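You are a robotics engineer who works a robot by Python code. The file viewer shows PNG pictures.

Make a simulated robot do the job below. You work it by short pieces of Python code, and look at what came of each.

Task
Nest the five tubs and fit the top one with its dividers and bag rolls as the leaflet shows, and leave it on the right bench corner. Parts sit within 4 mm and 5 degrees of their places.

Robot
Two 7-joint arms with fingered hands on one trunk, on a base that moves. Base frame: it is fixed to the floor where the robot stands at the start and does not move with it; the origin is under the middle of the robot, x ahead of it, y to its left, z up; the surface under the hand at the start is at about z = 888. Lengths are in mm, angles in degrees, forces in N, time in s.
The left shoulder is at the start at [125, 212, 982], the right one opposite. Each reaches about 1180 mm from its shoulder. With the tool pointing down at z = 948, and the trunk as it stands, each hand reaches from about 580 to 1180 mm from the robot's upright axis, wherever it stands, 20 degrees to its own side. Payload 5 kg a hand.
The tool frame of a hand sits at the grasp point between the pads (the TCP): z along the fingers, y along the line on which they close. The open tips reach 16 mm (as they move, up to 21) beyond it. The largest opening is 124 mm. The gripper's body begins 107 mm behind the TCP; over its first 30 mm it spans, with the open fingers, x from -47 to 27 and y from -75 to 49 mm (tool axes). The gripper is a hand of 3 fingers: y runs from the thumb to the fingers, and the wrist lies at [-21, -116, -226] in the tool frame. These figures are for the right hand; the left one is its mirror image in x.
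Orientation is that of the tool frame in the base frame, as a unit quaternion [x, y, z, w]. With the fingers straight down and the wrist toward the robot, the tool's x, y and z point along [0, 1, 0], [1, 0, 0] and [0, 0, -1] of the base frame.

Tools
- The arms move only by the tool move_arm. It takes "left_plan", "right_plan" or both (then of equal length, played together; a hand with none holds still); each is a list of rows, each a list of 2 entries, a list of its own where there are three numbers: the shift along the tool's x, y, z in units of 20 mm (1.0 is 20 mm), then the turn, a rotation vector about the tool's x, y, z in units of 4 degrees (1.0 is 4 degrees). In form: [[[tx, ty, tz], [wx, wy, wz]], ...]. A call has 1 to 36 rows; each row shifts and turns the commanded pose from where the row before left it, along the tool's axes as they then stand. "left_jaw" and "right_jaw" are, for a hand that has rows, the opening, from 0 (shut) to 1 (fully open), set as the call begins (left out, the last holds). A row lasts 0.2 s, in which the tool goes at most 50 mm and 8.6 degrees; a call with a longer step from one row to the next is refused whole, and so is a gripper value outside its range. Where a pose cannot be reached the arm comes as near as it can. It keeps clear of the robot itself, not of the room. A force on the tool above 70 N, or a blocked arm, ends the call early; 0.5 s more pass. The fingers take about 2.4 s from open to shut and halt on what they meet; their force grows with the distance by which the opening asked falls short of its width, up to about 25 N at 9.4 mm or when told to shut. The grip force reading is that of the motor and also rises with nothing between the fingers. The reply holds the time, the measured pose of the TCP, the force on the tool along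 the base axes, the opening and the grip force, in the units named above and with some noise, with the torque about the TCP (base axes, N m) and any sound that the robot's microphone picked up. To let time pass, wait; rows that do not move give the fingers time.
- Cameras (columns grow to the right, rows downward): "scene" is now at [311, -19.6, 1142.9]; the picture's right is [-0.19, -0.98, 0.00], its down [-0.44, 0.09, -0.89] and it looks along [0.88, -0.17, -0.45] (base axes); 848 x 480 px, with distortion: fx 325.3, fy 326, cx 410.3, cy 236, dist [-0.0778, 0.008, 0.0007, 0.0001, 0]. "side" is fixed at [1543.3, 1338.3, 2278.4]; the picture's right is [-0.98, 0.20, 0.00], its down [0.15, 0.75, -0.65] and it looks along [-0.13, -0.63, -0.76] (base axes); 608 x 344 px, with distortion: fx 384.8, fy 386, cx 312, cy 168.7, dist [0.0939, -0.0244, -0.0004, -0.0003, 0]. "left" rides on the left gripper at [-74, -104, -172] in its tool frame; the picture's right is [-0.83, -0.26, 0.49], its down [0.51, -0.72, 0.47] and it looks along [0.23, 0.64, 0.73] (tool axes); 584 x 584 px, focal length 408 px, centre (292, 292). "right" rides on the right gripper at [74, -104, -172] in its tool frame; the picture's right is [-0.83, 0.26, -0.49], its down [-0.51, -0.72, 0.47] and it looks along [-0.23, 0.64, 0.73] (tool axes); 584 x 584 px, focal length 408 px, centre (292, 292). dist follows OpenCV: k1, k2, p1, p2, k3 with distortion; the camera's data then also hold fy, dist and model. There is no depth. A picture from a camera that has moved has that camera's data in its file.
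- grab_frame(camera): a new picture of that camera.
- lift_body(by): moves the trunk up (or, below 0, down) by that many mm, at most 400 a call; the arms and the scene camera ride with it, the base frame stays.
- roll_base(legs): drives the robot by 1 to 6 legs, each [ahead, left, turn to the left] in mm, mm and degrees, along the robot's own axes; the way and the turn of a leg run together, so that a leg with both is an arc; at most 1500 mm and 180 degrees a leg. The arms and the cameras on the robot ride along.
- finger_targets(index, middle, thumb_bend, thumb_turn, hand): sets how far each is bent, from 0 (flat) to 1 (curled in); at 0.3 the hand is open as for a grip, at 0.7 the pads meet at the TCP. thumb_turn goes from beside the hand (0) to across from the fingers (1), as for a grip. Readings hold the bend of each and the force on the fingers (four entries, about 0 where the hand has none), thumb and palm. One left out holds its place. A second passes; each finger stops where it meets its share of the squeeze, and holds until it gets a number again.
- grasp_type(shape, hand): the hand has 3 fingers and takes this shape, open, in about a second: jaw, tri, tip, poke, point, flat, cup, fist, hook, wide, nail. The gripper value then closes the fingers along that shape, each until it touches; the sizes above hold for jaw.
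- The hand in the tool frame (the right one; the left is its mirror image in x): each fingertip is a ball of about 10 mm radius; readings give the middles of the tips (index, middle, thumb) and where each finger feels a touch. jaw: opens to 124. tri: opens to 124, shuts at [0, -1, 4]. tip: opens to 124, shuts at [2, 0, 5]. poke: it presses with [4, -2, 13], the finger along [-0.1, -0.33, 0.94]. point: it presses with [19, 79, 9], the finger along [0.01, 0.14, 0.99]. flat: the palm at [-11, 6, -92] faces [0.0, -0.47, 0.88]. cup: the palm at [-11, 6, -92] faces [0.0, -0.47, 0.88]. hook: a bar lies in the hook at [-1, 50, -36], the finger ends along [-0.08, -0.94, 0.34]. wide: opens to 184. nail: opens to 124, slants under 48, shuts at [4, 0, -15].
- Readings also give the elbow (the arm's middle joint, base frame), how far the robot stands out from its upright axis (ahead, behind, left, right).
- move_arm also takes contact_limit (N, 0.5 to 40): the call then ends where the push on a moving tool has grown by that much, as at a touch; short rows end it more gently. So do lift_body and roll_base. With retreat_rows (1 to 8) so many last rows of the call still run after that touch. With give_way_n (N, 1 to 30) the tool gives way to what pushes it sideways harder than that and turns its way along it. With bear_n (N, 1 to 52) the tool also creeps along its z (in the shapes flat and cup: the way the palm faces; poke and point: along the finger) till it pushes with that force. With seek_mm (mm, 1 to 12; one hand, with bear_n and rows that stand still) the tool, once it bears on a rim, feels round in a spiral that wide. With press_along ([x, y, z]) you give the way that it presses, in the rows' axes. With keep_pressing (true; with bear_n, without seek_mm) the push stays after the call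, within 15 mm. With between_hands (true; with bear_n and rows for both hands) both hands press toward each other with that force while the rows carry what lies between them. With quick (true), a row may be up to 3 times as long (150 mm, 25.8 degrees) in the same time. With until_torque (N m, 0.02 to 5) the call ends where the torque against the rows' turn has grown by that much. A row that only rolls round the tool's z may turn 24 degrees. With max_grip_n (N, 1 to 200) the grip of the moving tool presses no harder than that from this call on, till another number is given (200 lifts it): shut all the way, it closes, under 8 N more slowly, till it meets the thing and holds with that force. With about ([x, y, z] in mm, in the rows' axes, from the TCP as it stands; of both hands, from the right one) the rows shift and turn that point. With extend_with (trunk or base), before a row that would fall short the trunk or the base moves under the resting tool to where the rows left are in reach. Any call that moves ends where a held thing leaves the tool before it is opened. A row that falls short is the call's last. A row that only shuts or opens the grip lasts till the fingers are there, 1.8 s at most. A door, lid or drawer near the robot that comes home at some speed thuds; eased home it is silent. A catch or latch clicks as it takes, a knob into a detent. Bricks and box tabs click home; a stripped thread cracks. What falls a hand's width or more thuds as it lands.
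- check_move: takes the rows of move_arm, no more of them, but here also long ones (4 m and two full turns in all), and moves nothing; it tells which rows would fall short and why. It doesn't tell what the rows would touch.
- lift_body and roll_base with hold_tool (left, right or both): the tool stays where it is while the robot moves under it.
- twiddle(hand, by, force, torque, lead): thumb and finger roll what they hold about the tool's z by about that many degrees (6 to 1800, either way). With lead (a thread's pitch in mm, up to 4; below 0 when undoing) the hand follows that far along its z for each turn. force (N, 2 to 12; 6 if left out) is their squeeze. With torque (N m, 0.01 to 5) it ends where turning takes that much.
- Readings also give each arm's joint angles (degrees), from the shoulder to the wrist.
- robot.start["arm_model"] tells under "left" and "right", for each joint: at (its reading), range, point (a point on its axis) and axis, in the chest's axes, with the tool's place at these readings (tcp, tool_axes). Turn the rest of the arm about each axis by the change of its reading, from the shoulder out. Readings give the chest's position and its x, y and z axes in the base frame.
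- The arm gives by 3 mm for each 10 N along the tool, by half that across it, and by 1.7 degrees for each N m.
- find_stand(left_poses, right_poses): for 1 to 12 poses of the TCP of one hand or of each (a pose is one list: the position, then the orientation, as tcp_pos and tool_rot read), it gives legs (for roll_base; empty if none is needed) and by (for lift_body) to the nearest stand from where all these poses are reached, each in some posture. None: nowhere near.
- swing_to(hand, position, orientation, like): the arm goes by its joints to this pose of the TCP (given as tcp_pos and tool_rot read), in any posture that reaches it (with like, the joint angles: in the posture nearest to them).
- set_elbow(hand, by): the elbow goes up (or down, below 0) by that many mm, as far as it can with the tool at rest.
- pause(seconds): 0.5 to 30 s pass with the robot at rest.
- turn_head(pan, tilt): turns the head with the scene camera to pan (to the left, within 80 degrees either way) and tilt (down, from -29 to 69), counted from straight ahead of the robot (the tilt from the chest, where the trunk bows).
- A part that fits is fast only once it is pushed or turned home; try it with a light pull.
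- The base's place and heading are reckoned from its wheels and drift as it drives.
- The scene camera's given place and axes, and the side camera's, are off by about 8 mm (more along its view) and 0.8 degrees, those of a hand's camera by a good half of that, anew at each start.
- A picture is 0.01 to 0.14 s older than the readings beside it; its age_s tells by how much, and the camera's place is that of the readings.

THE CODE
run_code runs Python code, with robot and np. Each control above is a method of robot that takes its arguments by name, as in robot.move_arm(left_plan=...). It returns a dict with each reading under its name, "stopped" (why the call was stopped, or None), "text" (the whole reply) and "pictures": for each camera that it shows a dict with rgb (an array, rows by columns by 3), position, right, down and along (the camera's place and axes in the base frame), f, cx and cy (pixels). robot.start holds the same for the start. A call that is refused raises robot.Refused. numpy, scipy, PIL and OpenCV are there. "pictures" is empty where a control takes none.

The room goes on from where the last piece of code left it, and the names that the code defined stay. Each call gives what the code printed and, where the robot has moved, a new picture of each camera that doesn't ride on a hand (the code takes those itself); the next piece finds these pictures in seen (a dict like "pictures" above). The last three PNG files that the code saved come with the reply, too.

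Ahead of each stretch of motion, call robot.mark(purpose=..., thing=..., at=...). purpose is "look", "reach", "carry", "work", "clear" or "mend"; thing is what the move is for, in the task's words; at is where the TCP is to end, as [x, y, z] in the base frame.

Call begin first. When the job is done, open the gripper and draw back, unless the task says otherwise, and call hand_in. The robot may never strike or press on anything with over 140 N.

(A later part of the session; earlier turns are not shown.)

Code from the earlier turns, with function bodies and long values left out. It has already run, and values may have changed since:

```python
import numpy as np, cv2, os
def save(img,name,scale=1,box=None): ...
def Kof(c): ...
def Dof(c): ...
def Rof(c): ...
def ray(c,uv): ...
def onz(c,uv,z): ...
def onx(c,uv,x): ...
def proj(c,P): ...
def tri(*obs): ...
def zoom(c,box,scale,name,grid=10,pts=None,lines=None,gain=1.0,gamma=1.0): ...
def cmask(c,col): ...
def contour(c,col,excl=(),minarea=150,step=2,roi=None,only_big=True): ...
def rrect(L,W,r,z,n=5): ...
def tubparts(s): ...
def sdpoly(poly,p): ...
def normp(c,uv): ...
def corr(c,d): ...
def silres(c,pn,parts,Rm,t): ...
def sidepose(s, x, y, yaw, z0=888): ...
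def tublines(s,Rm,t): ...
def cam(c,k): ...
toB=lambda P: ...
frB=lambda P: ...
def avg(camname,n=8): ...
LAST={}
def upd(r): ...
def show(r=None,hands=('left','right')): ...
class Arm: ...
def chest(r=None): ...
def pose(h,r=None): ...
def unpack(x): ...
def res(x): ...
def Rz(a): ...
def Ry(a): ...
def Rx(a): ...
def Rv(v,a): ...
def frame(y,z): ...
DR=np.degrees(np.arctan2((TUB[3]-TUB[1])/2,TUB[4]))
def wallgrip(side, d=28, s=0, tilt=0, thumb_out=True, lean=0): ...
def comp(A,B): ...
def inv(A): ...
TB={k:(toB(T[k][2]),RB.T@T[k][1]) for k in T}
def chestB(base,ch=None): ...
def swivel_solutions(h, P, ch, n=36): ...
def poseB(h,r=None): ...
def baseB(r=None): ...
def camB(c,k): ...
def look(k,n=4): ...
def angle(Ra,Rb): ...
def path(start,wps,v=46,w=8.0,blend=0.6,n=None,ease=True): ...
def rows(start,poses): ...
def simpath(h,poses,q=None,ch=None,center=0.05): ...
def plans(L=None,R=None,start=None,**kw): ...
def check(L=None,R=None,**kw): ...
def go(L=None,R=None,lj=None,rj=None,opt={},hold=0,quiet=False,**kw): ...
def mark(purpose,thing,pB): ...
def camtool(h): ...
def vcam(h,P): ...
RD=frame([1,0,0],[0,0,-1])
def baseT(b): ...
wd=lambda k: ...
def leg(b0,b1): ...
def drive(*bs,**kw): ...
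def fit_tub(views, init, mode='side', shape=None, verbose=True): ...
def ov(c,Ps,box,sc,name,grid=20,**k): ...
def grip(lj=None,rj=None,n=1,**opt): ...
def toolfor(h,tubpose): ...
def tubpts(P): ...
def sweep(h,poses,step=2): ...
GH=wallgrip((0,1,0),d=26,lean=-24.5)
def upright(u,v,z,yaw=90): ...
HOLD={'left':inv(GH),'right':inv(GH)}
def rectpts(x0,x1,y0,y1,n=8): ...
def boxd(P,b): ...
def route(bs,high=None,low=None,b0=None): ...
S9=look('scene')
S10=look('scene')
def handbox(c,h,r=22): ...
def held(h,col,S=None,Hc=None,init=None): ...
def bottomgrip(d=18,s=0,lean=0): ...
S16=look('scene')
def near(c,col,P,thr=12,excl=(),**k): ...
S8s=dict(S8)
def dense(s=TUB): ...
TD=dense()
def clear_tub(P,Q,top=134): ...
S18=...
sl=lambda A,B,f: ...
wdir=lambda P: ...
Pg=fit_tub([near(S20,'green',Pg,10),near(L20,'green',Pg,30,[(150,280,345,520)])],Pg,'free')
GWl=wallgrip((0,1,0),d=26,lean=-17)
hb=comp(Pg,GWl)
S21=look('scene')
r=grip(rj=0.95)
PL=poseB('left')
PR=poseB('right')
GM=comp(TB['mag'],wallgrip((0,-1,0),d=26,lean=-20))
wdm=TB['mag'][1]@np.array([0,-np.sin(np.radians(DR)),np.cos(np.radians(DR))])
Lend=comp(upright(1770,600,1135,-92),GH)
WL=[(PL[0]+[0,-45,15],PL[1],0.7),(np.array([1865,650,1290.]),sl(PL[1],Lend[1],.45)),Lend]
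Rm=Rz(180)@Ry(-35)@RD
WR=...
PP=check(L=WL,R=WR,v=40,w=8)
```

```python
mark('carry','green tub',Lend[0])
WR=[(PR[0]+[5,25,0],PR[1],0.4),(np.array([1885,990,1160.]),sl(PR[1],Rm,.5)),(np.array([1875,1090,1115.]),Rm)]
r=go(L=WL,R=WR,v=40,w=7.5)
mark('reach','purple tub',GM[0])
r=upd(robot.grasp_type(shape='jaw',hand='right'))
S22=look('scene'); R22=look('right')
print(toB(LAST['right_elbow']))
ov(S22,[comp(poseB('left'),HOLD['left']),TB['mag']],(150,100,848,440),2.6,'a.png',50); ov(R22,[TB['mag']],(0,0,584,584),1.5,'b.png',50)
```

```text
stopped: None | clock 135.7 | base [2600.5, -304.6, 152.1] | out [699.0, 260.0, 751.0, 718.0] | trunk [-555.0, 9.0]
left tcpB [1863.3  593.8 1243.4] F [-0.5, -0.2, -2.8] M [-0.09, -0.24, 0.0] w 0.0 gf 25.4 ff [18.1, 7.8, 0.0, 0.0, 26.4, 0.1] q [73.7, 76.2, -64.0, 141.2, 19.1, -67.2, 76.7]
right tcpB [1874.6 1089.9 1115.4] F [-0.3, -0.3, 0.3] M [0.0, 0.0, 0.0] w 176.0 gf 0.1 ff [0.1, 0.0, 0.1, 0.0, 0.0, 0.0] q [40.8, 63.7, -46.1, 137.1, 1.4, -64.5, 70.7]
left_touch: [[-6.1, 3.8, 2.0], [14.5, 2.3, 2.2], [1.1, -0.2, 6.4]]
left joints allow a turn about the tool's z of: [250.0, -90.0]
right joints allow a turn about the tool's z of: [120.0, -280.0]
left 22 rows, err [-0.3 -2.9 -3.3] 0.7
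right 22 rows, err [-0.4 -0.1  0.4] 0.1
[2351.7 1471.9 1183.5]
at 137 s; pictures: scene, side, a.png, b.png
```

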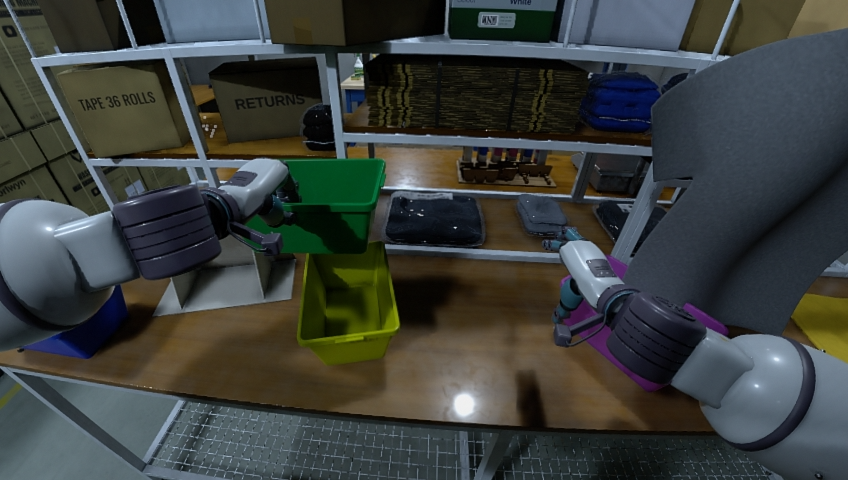

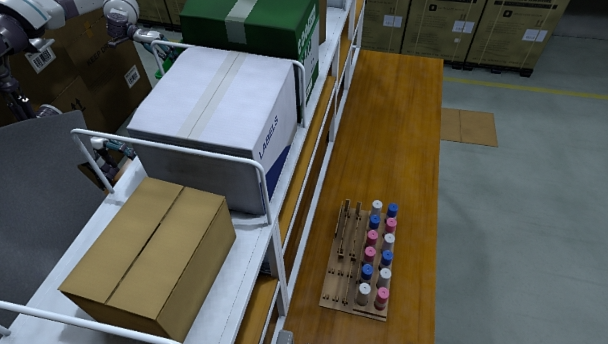

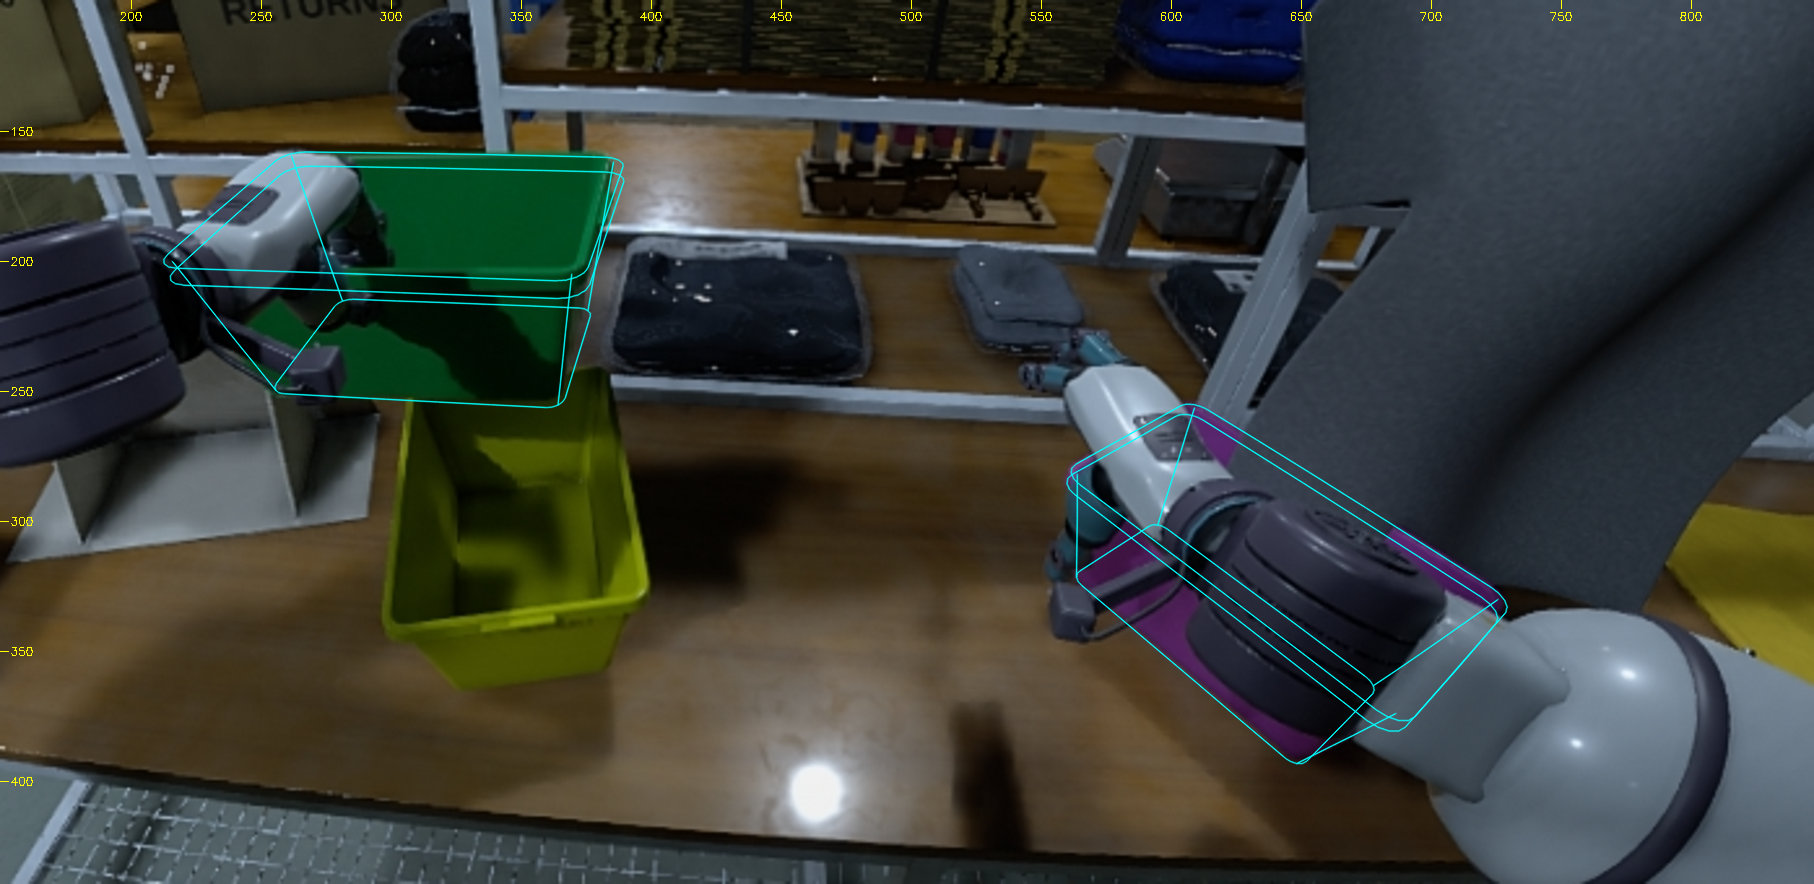

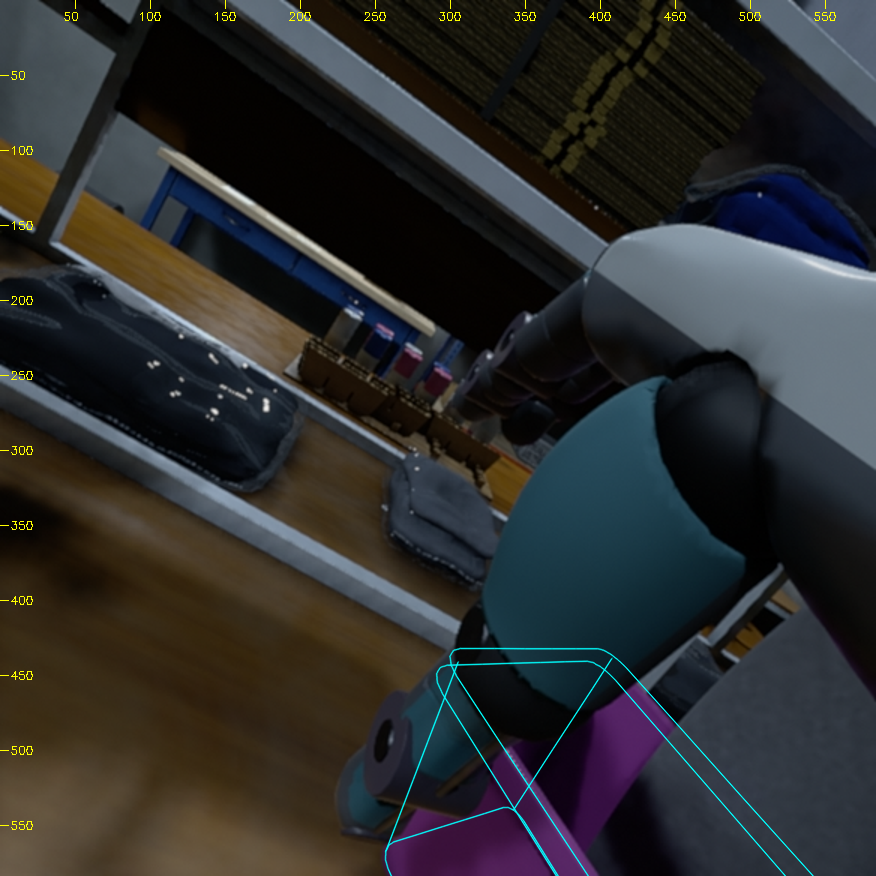

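```python
print(onz(S18,[(685,304),(626,266)],1022))
for z in(960,1000,1040,1100):
    print(z,'S18',onz(S18,[(611,312),(622,280),(640,248)],z).round().tolist(),'R22',onz(R22,[(425,515),(450,478),(520,415)],z).round().tolist())
print('S8',onz(S8s,[(440,121),(453,121)],1022), tri((S18,(616,293)),(R22,(440,492))),tri((S18,(632,262)),(R22,(490,440))))
print(GM[0],GM[0]+GM[1]@np.array([0,45,0]),GM[0]+GM[1]@np.array([0,65,-50]))
zoom(S18,(570,170,800,400),5,'a.png',20,gain=1.8)
```

```text
[[1842.2 1433.7 1022. ]
 [1714.  1353.4 1022. ]]
960 S18 [[1814.0, 1292.0, 960.0], [1699.0, 1374.0, 960.0], [1552.0, 1503.0, 960.0]] R22 [[1702.0, 1388.0, 960.0], [1590.0, 1492.0, 960.0], [934.0, 2189.0, 960.0]]
1000 S18 [[1850.0, 1261.0, 1000.0], [1743.0, 1338.0, 1000.0], [1606.0, 1458.0, 1000.0]] R22 [[1763.0, 1325.0, 1000.0], [1669.0, 1412.0, 1000.0], [1125.0, 1990.0, 1000.0]]
1040 S18 [[1886.0, 1230.0, 1040.0], [1787.0, 1301.0, 1040.0], [1659.0, 1412.0, 1040.0]] R22 [[1823.0, 1262.0, 1040.0], [1749.0, 1331.0, 1040.0], [1316.0, 1791.0, 1040.0]]
1100 S18 [[1940.0, 1183.0, 1100.0], [1852.0, 1246.0, 1100.0], [1740.0, 1344.0, 1100.0]] R22 [[1914.0, 1168.0, 1100.0], [1868.0, 1211.0, 1100.0], [1602.0, 1493.0, 1100.0]]
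S8 [[1815.4 1225.8 1022. ]
 [1880.5 1257.7 1022. ]] (array([1862.6, 1229.1, 1080.1]), [array([-3.1, -2.8]), array([ 7.5, 12.4])]) (array([1802.4, 1285.2, 1110.5]), [array([-1.3, -1. ]), array([2.8, 3.8])])
[1897.6 1245.9  999.9] [1876.3 1278.2 1022.9] [1880.9 1271.2 1076.1]
at 137 s; pictures: a.png
```

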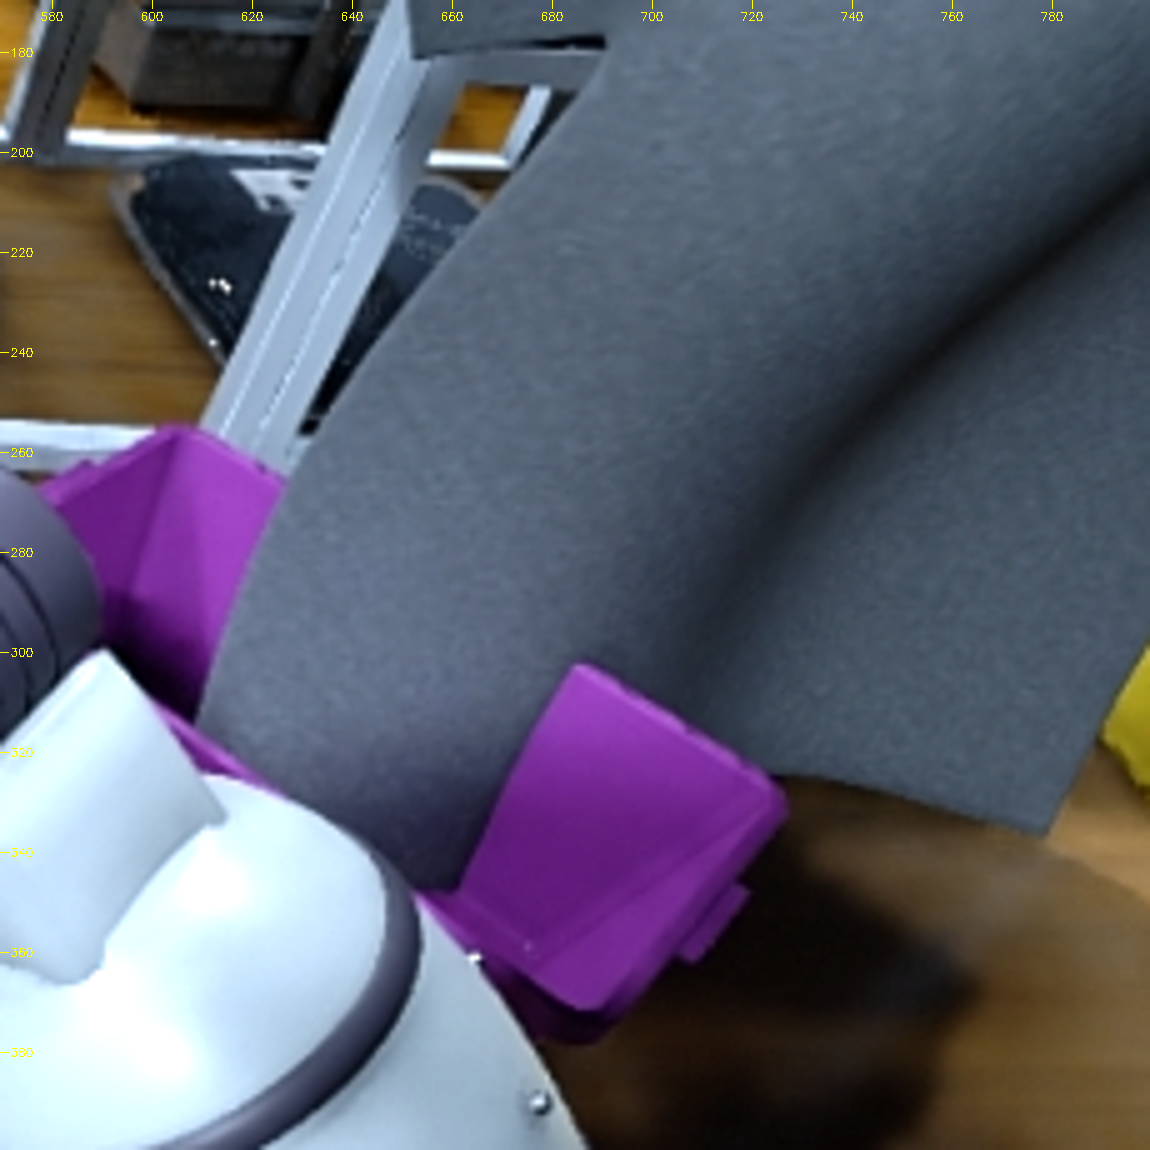

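```python
mark('reach','purple tub',GM[0])
r=upd(robot.set_elbow(hand='right',by=-240)); print(r['right_joint angles'],toB(r['right_elbow']))
WR=[(GM[0]+wdm*70,GM[1])]
PP=check(R=WR+[GM],v=40,w=8)
for (q,ep,er,pts),P in list(zip(simpath('right',PP['right'],center=0.02),PP['right']))[::2]: print(P[0],q.round(),round(ep),pts[3].round(),pts[5].round())
r=go(R=WR,v=40,w=8,rj=0.42)
R23=look('right'); S23=look('scene')
vm=[near(R23,'mag',TB['mag'],18,[(245,270,440,520)]),near(S23,'mag',TB['mag'],4)]
Pm=fit_tub(vm,[TB['mag'][0][0],TB['mag'][0][1],33],'up')
ov(R23,[Pm],(0,0,584,584),1.8,'b.png',50); ov(S23,[Pm],(500,180,800,420),4,'a.png')
```

```text
[15.5, 25.3, -5.5, 137.0, 8.2, -68.3, 21.6] [2400.3 1255.8  945.2]
10 rows: every row is in reach
right fingertips at the last pose, as now bent (base frame): [[2233.0, 373.0, 1032.0], [2256.0, 378.0, 1032.0], [2258.0, 252.0, 960.0]]
[1877.1 1101.4 1112.9] [ 15.  24.  -5. 137.   4. -70.  23.] 0 [2402. 1242.  937.] [2101. 1107. 1233.]
[1885.2 1140.6 1099.9] [ 14.  18.  -6. 137. -13. -77.  28.] 0 [2404. 1196.  920.] [2101. 1088. 1224.]
[1893.6 1180.9 1086.6] [ 15.  13.  -6. 135. -28. -83.  33.] 0 [2395. 1154.  910.] [2085. 1073. 1215.]
[1901.8 1220.8 1072.5] [ 17.   8.  -5. 130. -42. -88.  37.] 0 [2377. 1119.  906.] [2055. 1067. 1206.]
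[1899.8 1242.6 1020.7] [ 14.   7.  -3. 125. -46. -85.  43.] 0 [2397. 1108.  901.] [2036. 1075. 1155.]
stopped: None | clock 141.4 | base [2600.6, -304.6, 152.1] | out [637.0, 260.0, 750.0, 430.0] | trunk [-555.0, 9.0]
right tcpB [1904.5 1235.2 1068.3] F [0.1, 0.2, 0.3] M [-0.02, 0.01, 0.01] w 51.5 gf 0.2 ff [0.0, 0.1, 0.0, 0.0, 0.0, 0.0] q [18.4, 12.4, -7.5, 128.2, -43.6, -94.2, 42.8]
left_touch: [[-4.3, 3.1, 2.0], [15.6, 2.5, 1.6], [1.2, -1.4, 6.3]]
right joints allow a turn about the tool's z of: [100.0, -310.0]
right 9 rows, err [-0.3  0.3 -0.3] 0.2
fit [1844.5 1321.4   34.1] med res 0.61 n 433
at 141 s; pictures: scene, side, b.png, a.png
```

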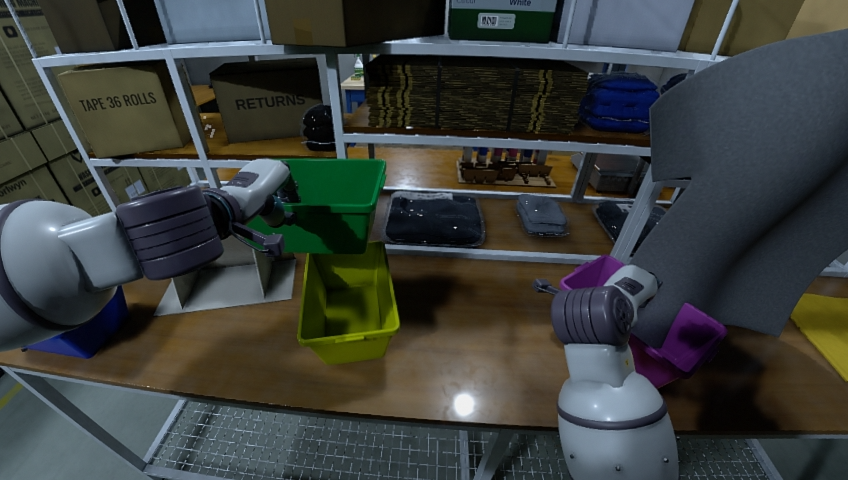

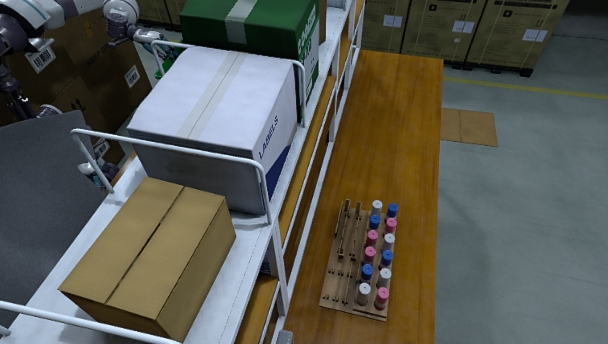

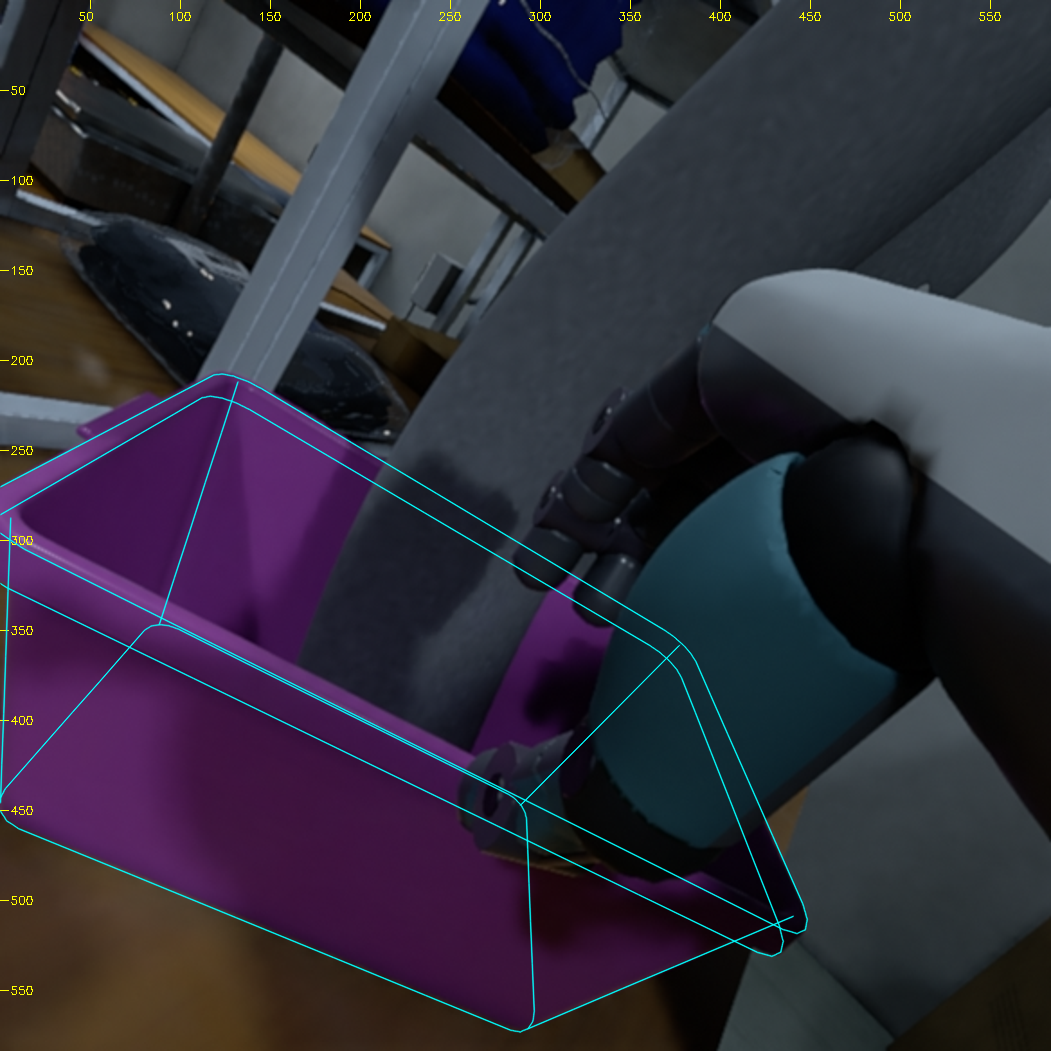

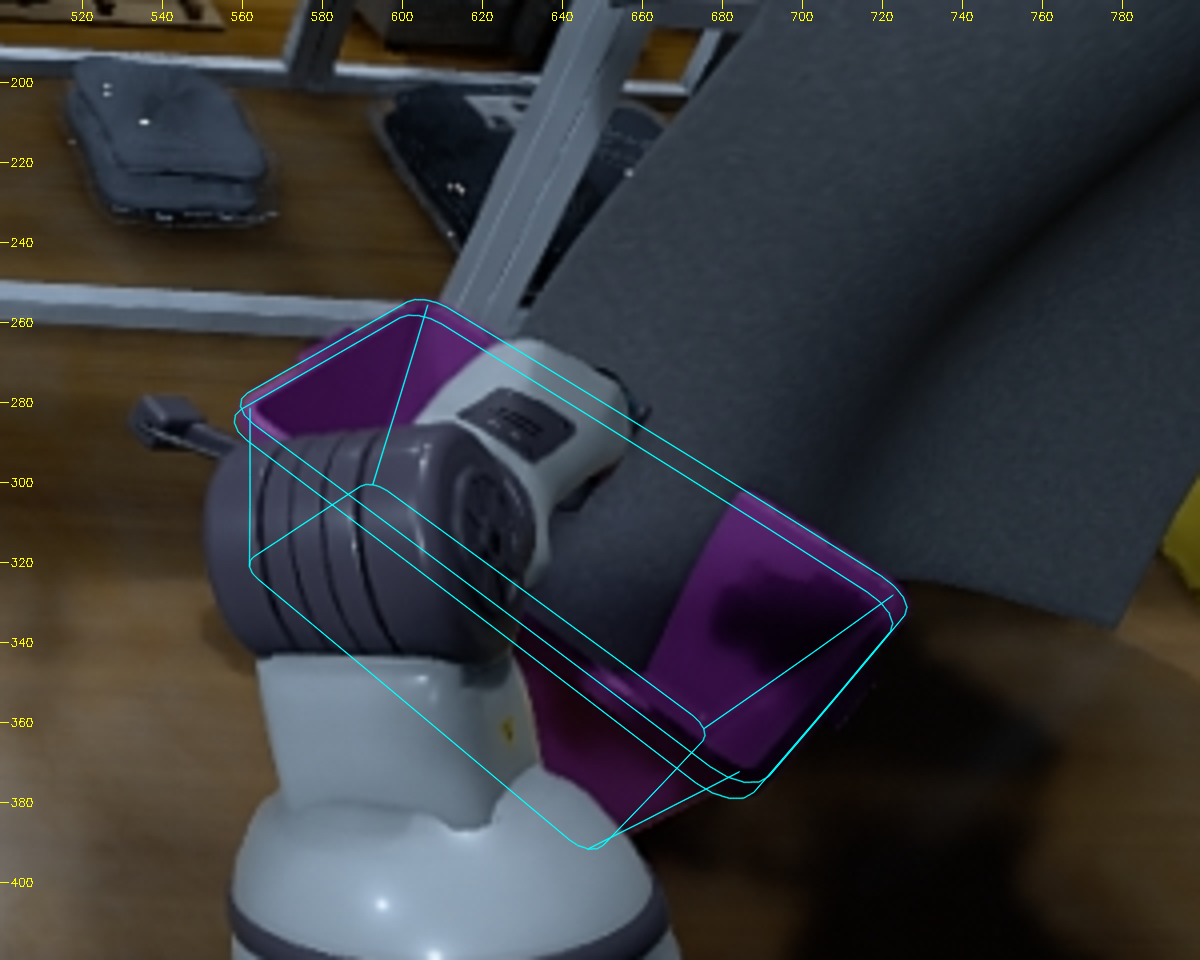

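```python
TB['mag']=Pm; GM=comp(Pm,wallgrip((0,-1,0),d=26,lean=-20))
mark('reach','purple tub',GM[0])
r=go(R=[GM],v=25,blend=0.5)
if not r['stopped'] and np.linalg.norm(r['right_wrist_force'])<3:
    r=grip(rj=0)
    if r['right_finger forces'][4]<15: r=grip(rj=0,n=2)
    HOLD['right']=inv(GH); PR=poseB('right')
    P1=(PR[0]+[6,-10,22],PR[1]@Rx(-4)); P2=(PR[0]+[12,-45,32],PR[1]@Rx(-4))
    mark('carry','purple tub',P2[0])
    r=go(R=[P1,P2],v=10,opt=dict(contact_limit=7))
    S24=look('scene'); ov(S24,[comp(poseB('right'),HOLD['right'])],(480,180,800,420),4,'a.png')
```

```text
stopped: None | clock 142.6 | base [2600.5, -304.7, 152.1] | out [642.0, 260.0, 750.0, 439.0] | trunk [-555.0, 9.0]
right tcpB [1898.3 1244.9  998.9] F [0.6, -0.7, 0.0] M [-0.03, 0.0, 0.02] w 52.1 gf 0.1 ff [0.1, 0.0, 0.0, 0.0, 0.0, 0.1] q [13.5, 13.1, -7.4, 123.0, -44.0, -87.5, 50.3]
left_touch: [[-3.4, 3.0, 2.1], [15.8, 2.9, 1.8], [1.9, -0.6, 6.2]]
right joints allow a turn about the tool's z of: [120.0, -310.0]
right 4 rows, err [ 1.5  0.8 -1. ] 0.4
stopped: None | clock 145.3 | base [2600.5, -304.6, 152.1] | out [638.0, 260.0, 750.0, 428.0] | trunk [-555.0, 9.0]
right tcpB [1897.8 1244.8  998.6] F [0.4, 0.1, 0.2] M [-0.1, -0.03, 0.0] w 1.1 gf 25.2 ff [13.4, 6.4, 0.0, 0.1, 20.0, 0.0] q [13.6, 13.1, -7.3, 123.0, -43.9, -87.5, 50.2]
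left_mean force: [-0.16, -0.07, -2.48]
left_touch: [[-4.3, 2.7, 1.9], [14.4, 2.9, 2.7], [1.9, -0.9, 6.1]]
right_mean force: [-0.06, 0.07, 0.02]
right_touch: [[9.1, 3.6, 2.3], [-15.0, 2.8, 2.0], [0.6, 0.1, 5.1]]
right joints allow a turn about the tool's z of: [120.0, -310.0]
right tips [[7.3, 9.4, 3.8], [-14.6, 10.0, 4.2], [-0.8, -8.0, 3.3]] bend [0.7, 0.7, 0.71, 1.0]
stopped: None | clock 148.4 | base [2600.5, -304.6, 152.1] | out [638.0, 260.0, 750.0, 379.0] | trunk [-555.0, 9.0]
right tcpB [1909.6 1198.7 1031.8] F [-0.3, 0.0, -2.0] M [-0.2, -0.04, 0.05] w 0.8 gf 25.1 ff [15.9, 7.3, 0.0, 0.1, 23.6, 0.0] q [14.5, 12.2, -13.9, 126.5, -51.1, -91.5, 50.4]
left_touch: [[-4.1, 2.9, 1.8], [15.6, 3.0, 2.2], [1.9, -1.0, 6.3]]
right_touch: [[8.1, 3.4, 2.0], [-14.7, 3.9, 1.6], [0.9, -1.4, 5.4]]
right joints allow a turn about the tool's z of: [100.0, -320.0]
right 8 rows, err [-0.2 -1.1  1.2] 0.1
at 148 s; pictures: scene, side, a.png
```

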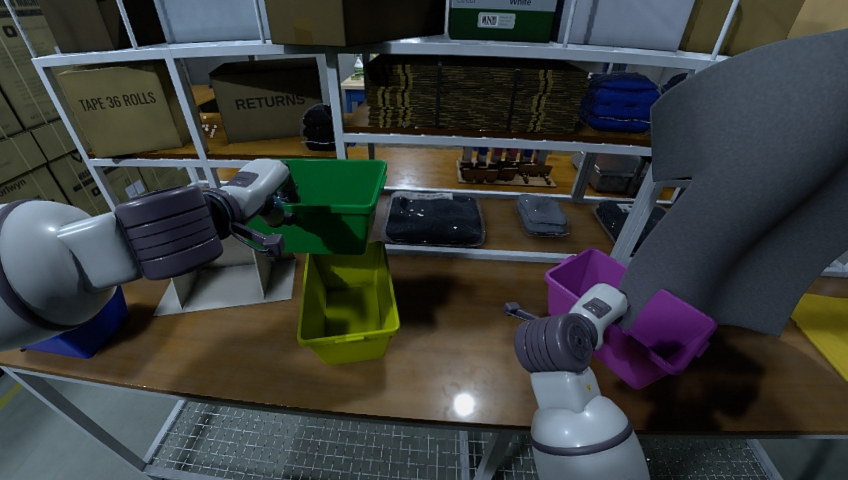

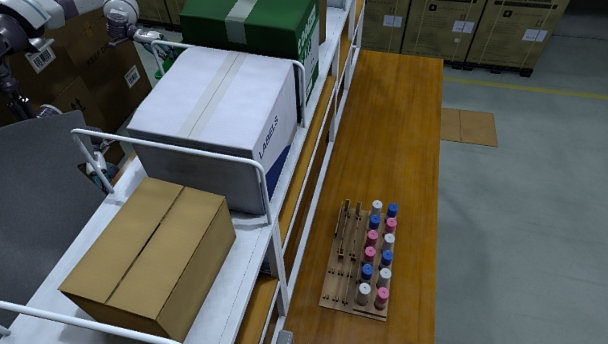

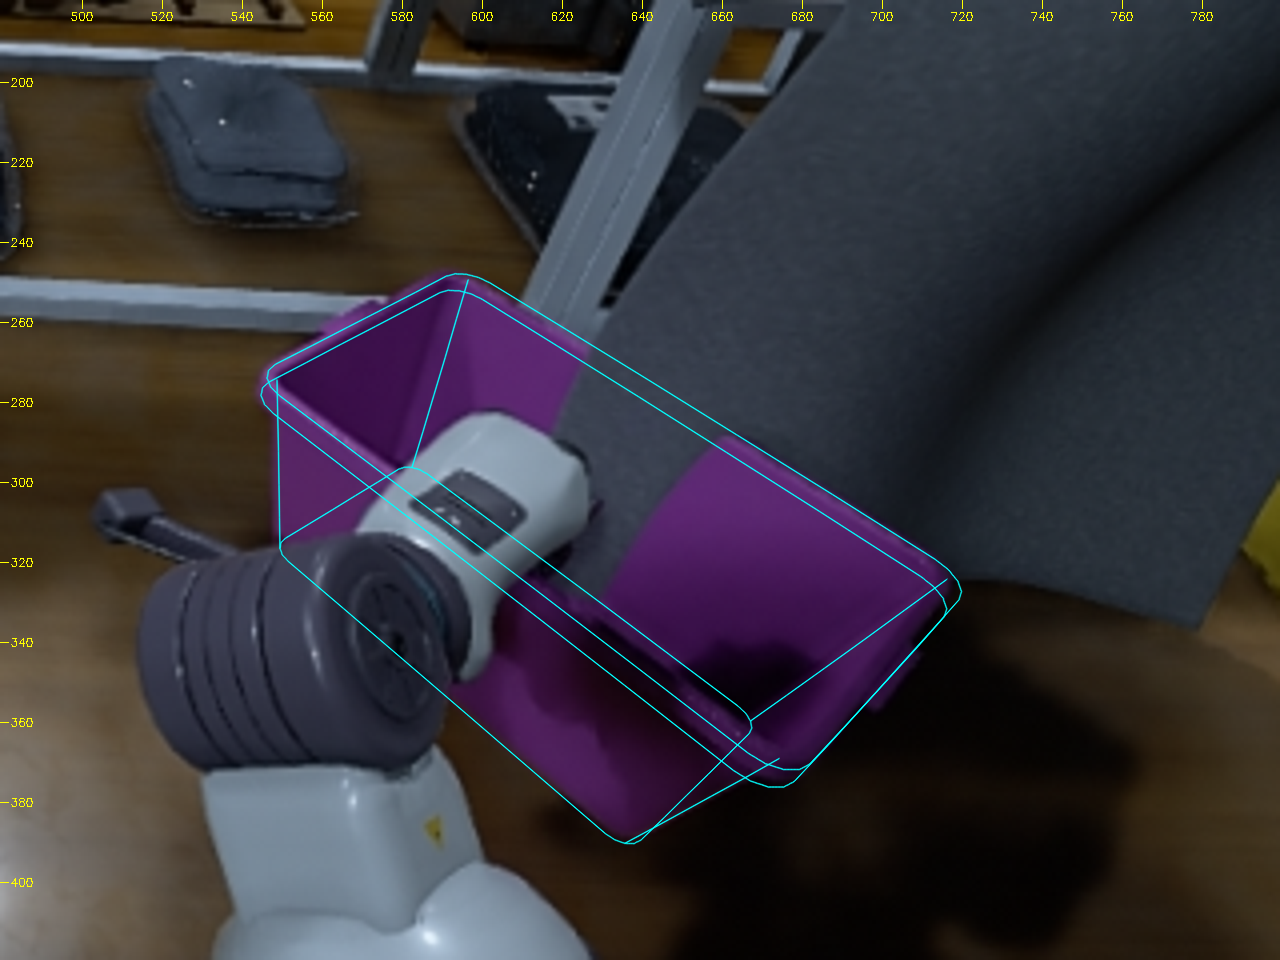

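```python
PR=poseB('right'); Rend=comp(upright(1775,990,1135,-92),GH)
WR=[(PR[0]+[0,-130,25],Rz(20)@PR[1]),(np.array([1880,1020,1160.]),sl(PR[1],Rend[1],.85)),Rend]
PP=check(R=WR,v=40,w=6.5)
Gp=comp(poseB('left'),HOLD['left'])
for P in PP['right'][::2]:
    Tt=comp(P,HOLD['right']); print(P[0],clear_tub(Tt,TB['olive']).round(),np.linalg.norm((TD@Tt[1].T+Tt[0])[::3,None]-(TD@Gp[1].T+Gp[0])[None,::3],axis=2).min().round(),tubpts(Tt).max(0).round())
mark('carry','purple tub',Rend[0])
r=go(R=WR,v=40,w=6.5)
S25=look('scene'); ov(S25,[comp(poseB(h),HOLD[h]) for h in HOLD],(150,100,700,400),3,'a.png',50)
```

```text
11 rows: every row is in reach
right fingertips at the last pose, as now bent (base frame): [[2101.0, 86.0, 1247.0], [2110.0, 107.0, 1247.0], [2117.0, 87.0, 1238.0]]
[1909.6 1178.  1035.8] 314.0 378.0 [2029. 1419. 1058.]
[1909.5 1104.5 1050.1] 221.0 283.0 [2010. 1341. 1073.]
[1902.  1056.3 1083.2] 165.0 213.0 [1978. 1279. 1106.]
[1887.7 1032.7 1133. ] 147.0 171.0 [1936. 1231. 1155.]
[1875.7 1007.3 1193.1] 131.0 117.0 [1901. 1180. 1215.]
[1868.6  986.7 1246.7] 146.0 88.0 [1882. 1145. 1269.]
stopped: None | clock 151.1 | base [2600.5, -304.7, 152.1] | out [649.0, 260.0, 750.0, 403.0] | trunk [-555.0, 9.0]
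right tcpB [1870.3  986.4 1245.7] F [-0.1, 0.6, -3.2] M [-0.05, -0.24, -0.05] w 0.9 gf 25.2 ff [16.1, 7.5, 0.1, 0.0, 24.1, 0.0] q [37.4, 14.9, -19.2, 140.0, -2.7, -94.0, 22.8]
left_touch: [[-4.0, 3.3, 1.6], [15.1, 3.4, 2.4], [2.2, -2.2, 5.9]]
right_touch: [[7.6, 2.7, 2.7], [-15.9, 3.9, 1.5], [0.2, -0.9, 6.3]]
right joints allow a turn about the tool's z of: [90.0, -270.0]
right 11 rows, err [ 1.7 -0.4 -1. ] 0.8
at 151 s; pictures: scene, side, a.png
```

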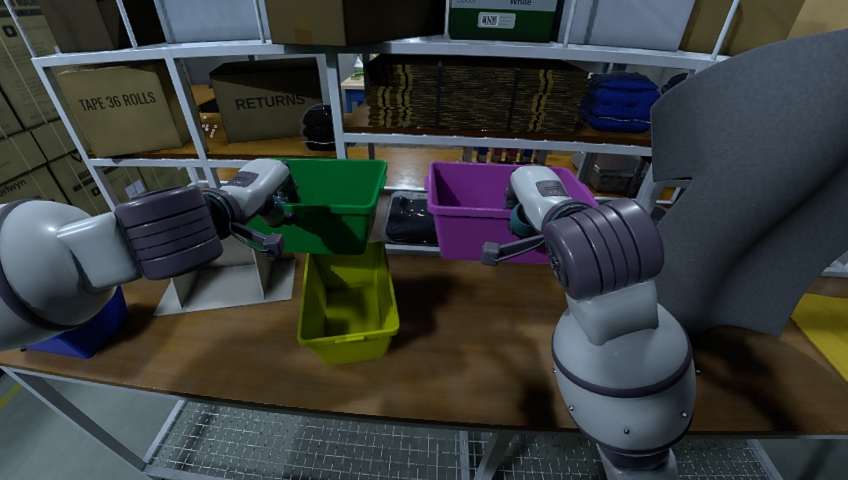

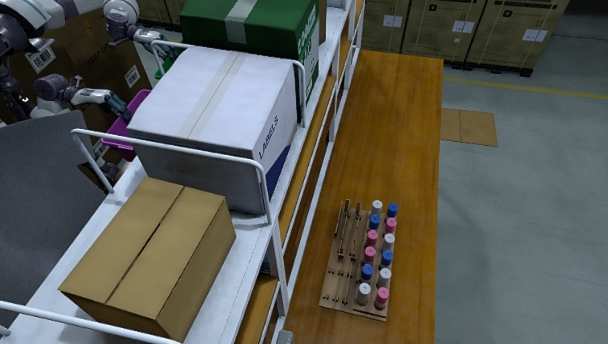

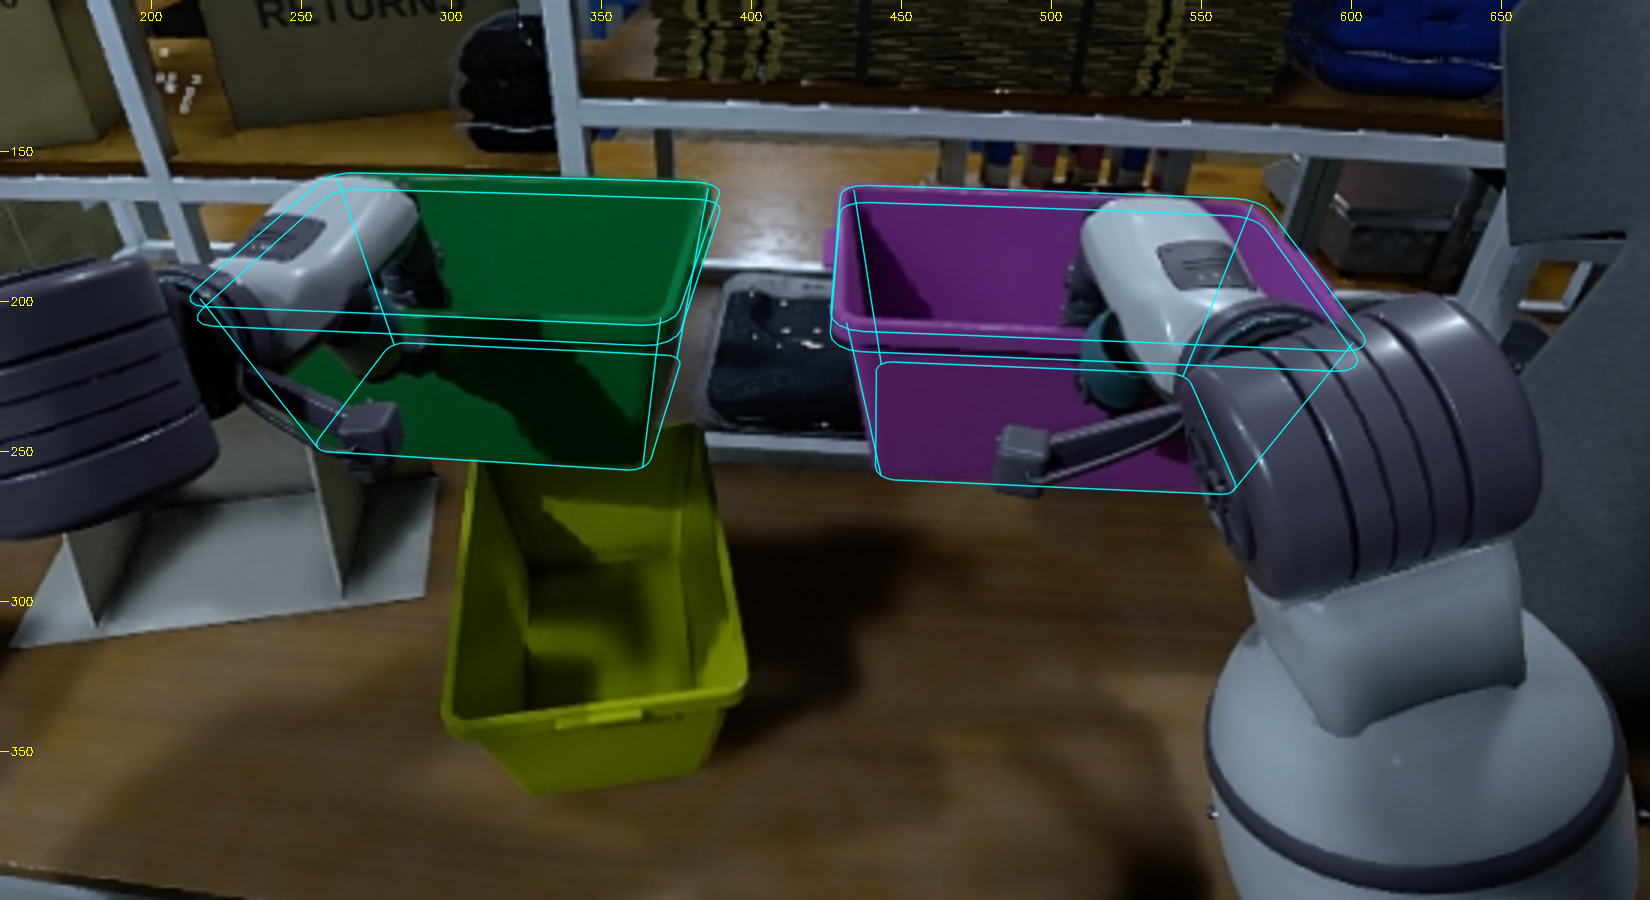

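```python
print(tri((S9,(679,228)),(S10,(600,229.5)),(S16,(117.5,236.5))),tri((S9,(775,214)),(S10,(716,217.5)),(S16,(272,219.5))),sep='\n')
for h,col in(('left','green'),('right','mag')):
    P=held(h,col); print(tubpts(P).min(0))
```

```text
(array([1794.1,  103.3, 1119. ]), [array([ 0.6, -0.7]), array([-0.6, -0.1]), array([0.2, 0.8])])
(array([1705.8,  461.8, 1120.8]), [array([ 0.1, -0.4]), array([-0.1, -0.2]), array([0. , 0.7])])
fit [-2.9 -4.6  1.7  0.3  0.4 -0.2] med res 0.93 n 612
green origin [1766.   592.4 1133.7] up [ 0. -0.  1.] yaw -92.1 grip in tub [ -5.6  95.5 110.7]
[1659.5  436.  1132.4]
fit [ 5.7 -3.8  1.7 -1.2 -1.6  1.4] med res 0.91 n 774
mag origin [1782.1  987.  1135.9] up [-0.  0.  1.] yaw -90.5 grip in tub [  0.6  91.  107.4]
[1675.2  834.6 1133.5]
at 151 s; pictures: none, as the robot has not moved
```

```python
PL=poseB('left'); PR=poseB('right')
mark('carry','purple and green tubs',[1990,-30,1280])
r=go(L=[(PL[0]+[-6,0,36],PL[1])],R=[(PR[0]+[-10,0,35],PR[1])],v=25,quiet=True); print(r['stopped'])
r=drive(np.array([2465,-110,178.8]))
S26=look('scene'); zoom(S26,(0,0,848,480),2,'a.png',50,gamma=.8)
```

```text
None
stopped: None | clock 160.8 | base [2167.7, -1161.8, 152.4] | out [658.0, 260.0, 751.0, 392.0] | trunk [-555.0, 9.0]
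left tcpB [1836.3 -367.1 1280.9] F [-0.1, -0.1, -2.6] M [-0.08, -0.2, 0.01] w 0.0 gf 25.0 ff [18.0, 7.9, 0.0, 0.0, 26.3, 0.0] q [76.6, 75.4, -61.3, 140.2, 24.6, -68.4, 73.4]
right tcpB [1836.5   26.7 1280. ] F [-0.1, -0.3, -2.2] M [-0.12, -0.21, -0.01] w 1.2 gf 24.9 ff [15.8, 8.6, 0.0, 0.0, 24.8, 0.0] q [42.4, 13.7, -18.0, 138.6, -0.6, -97.3, 21.9]
left_touch: [[-4.6, 2.1, 2.2], [17.5, 2.8, 1.9], [2.6, -1.1, 5.6]]
right_touch: [[7.7, 2.4, 2.4], [-14.1, 4.0, 0.8], [0.0, -0.8, 6.8]]
baseB [2456.5 -120.2  177.8] asked [2465.  -110.   178.8]
at 161 s; pictures: scene, side, a.png
```

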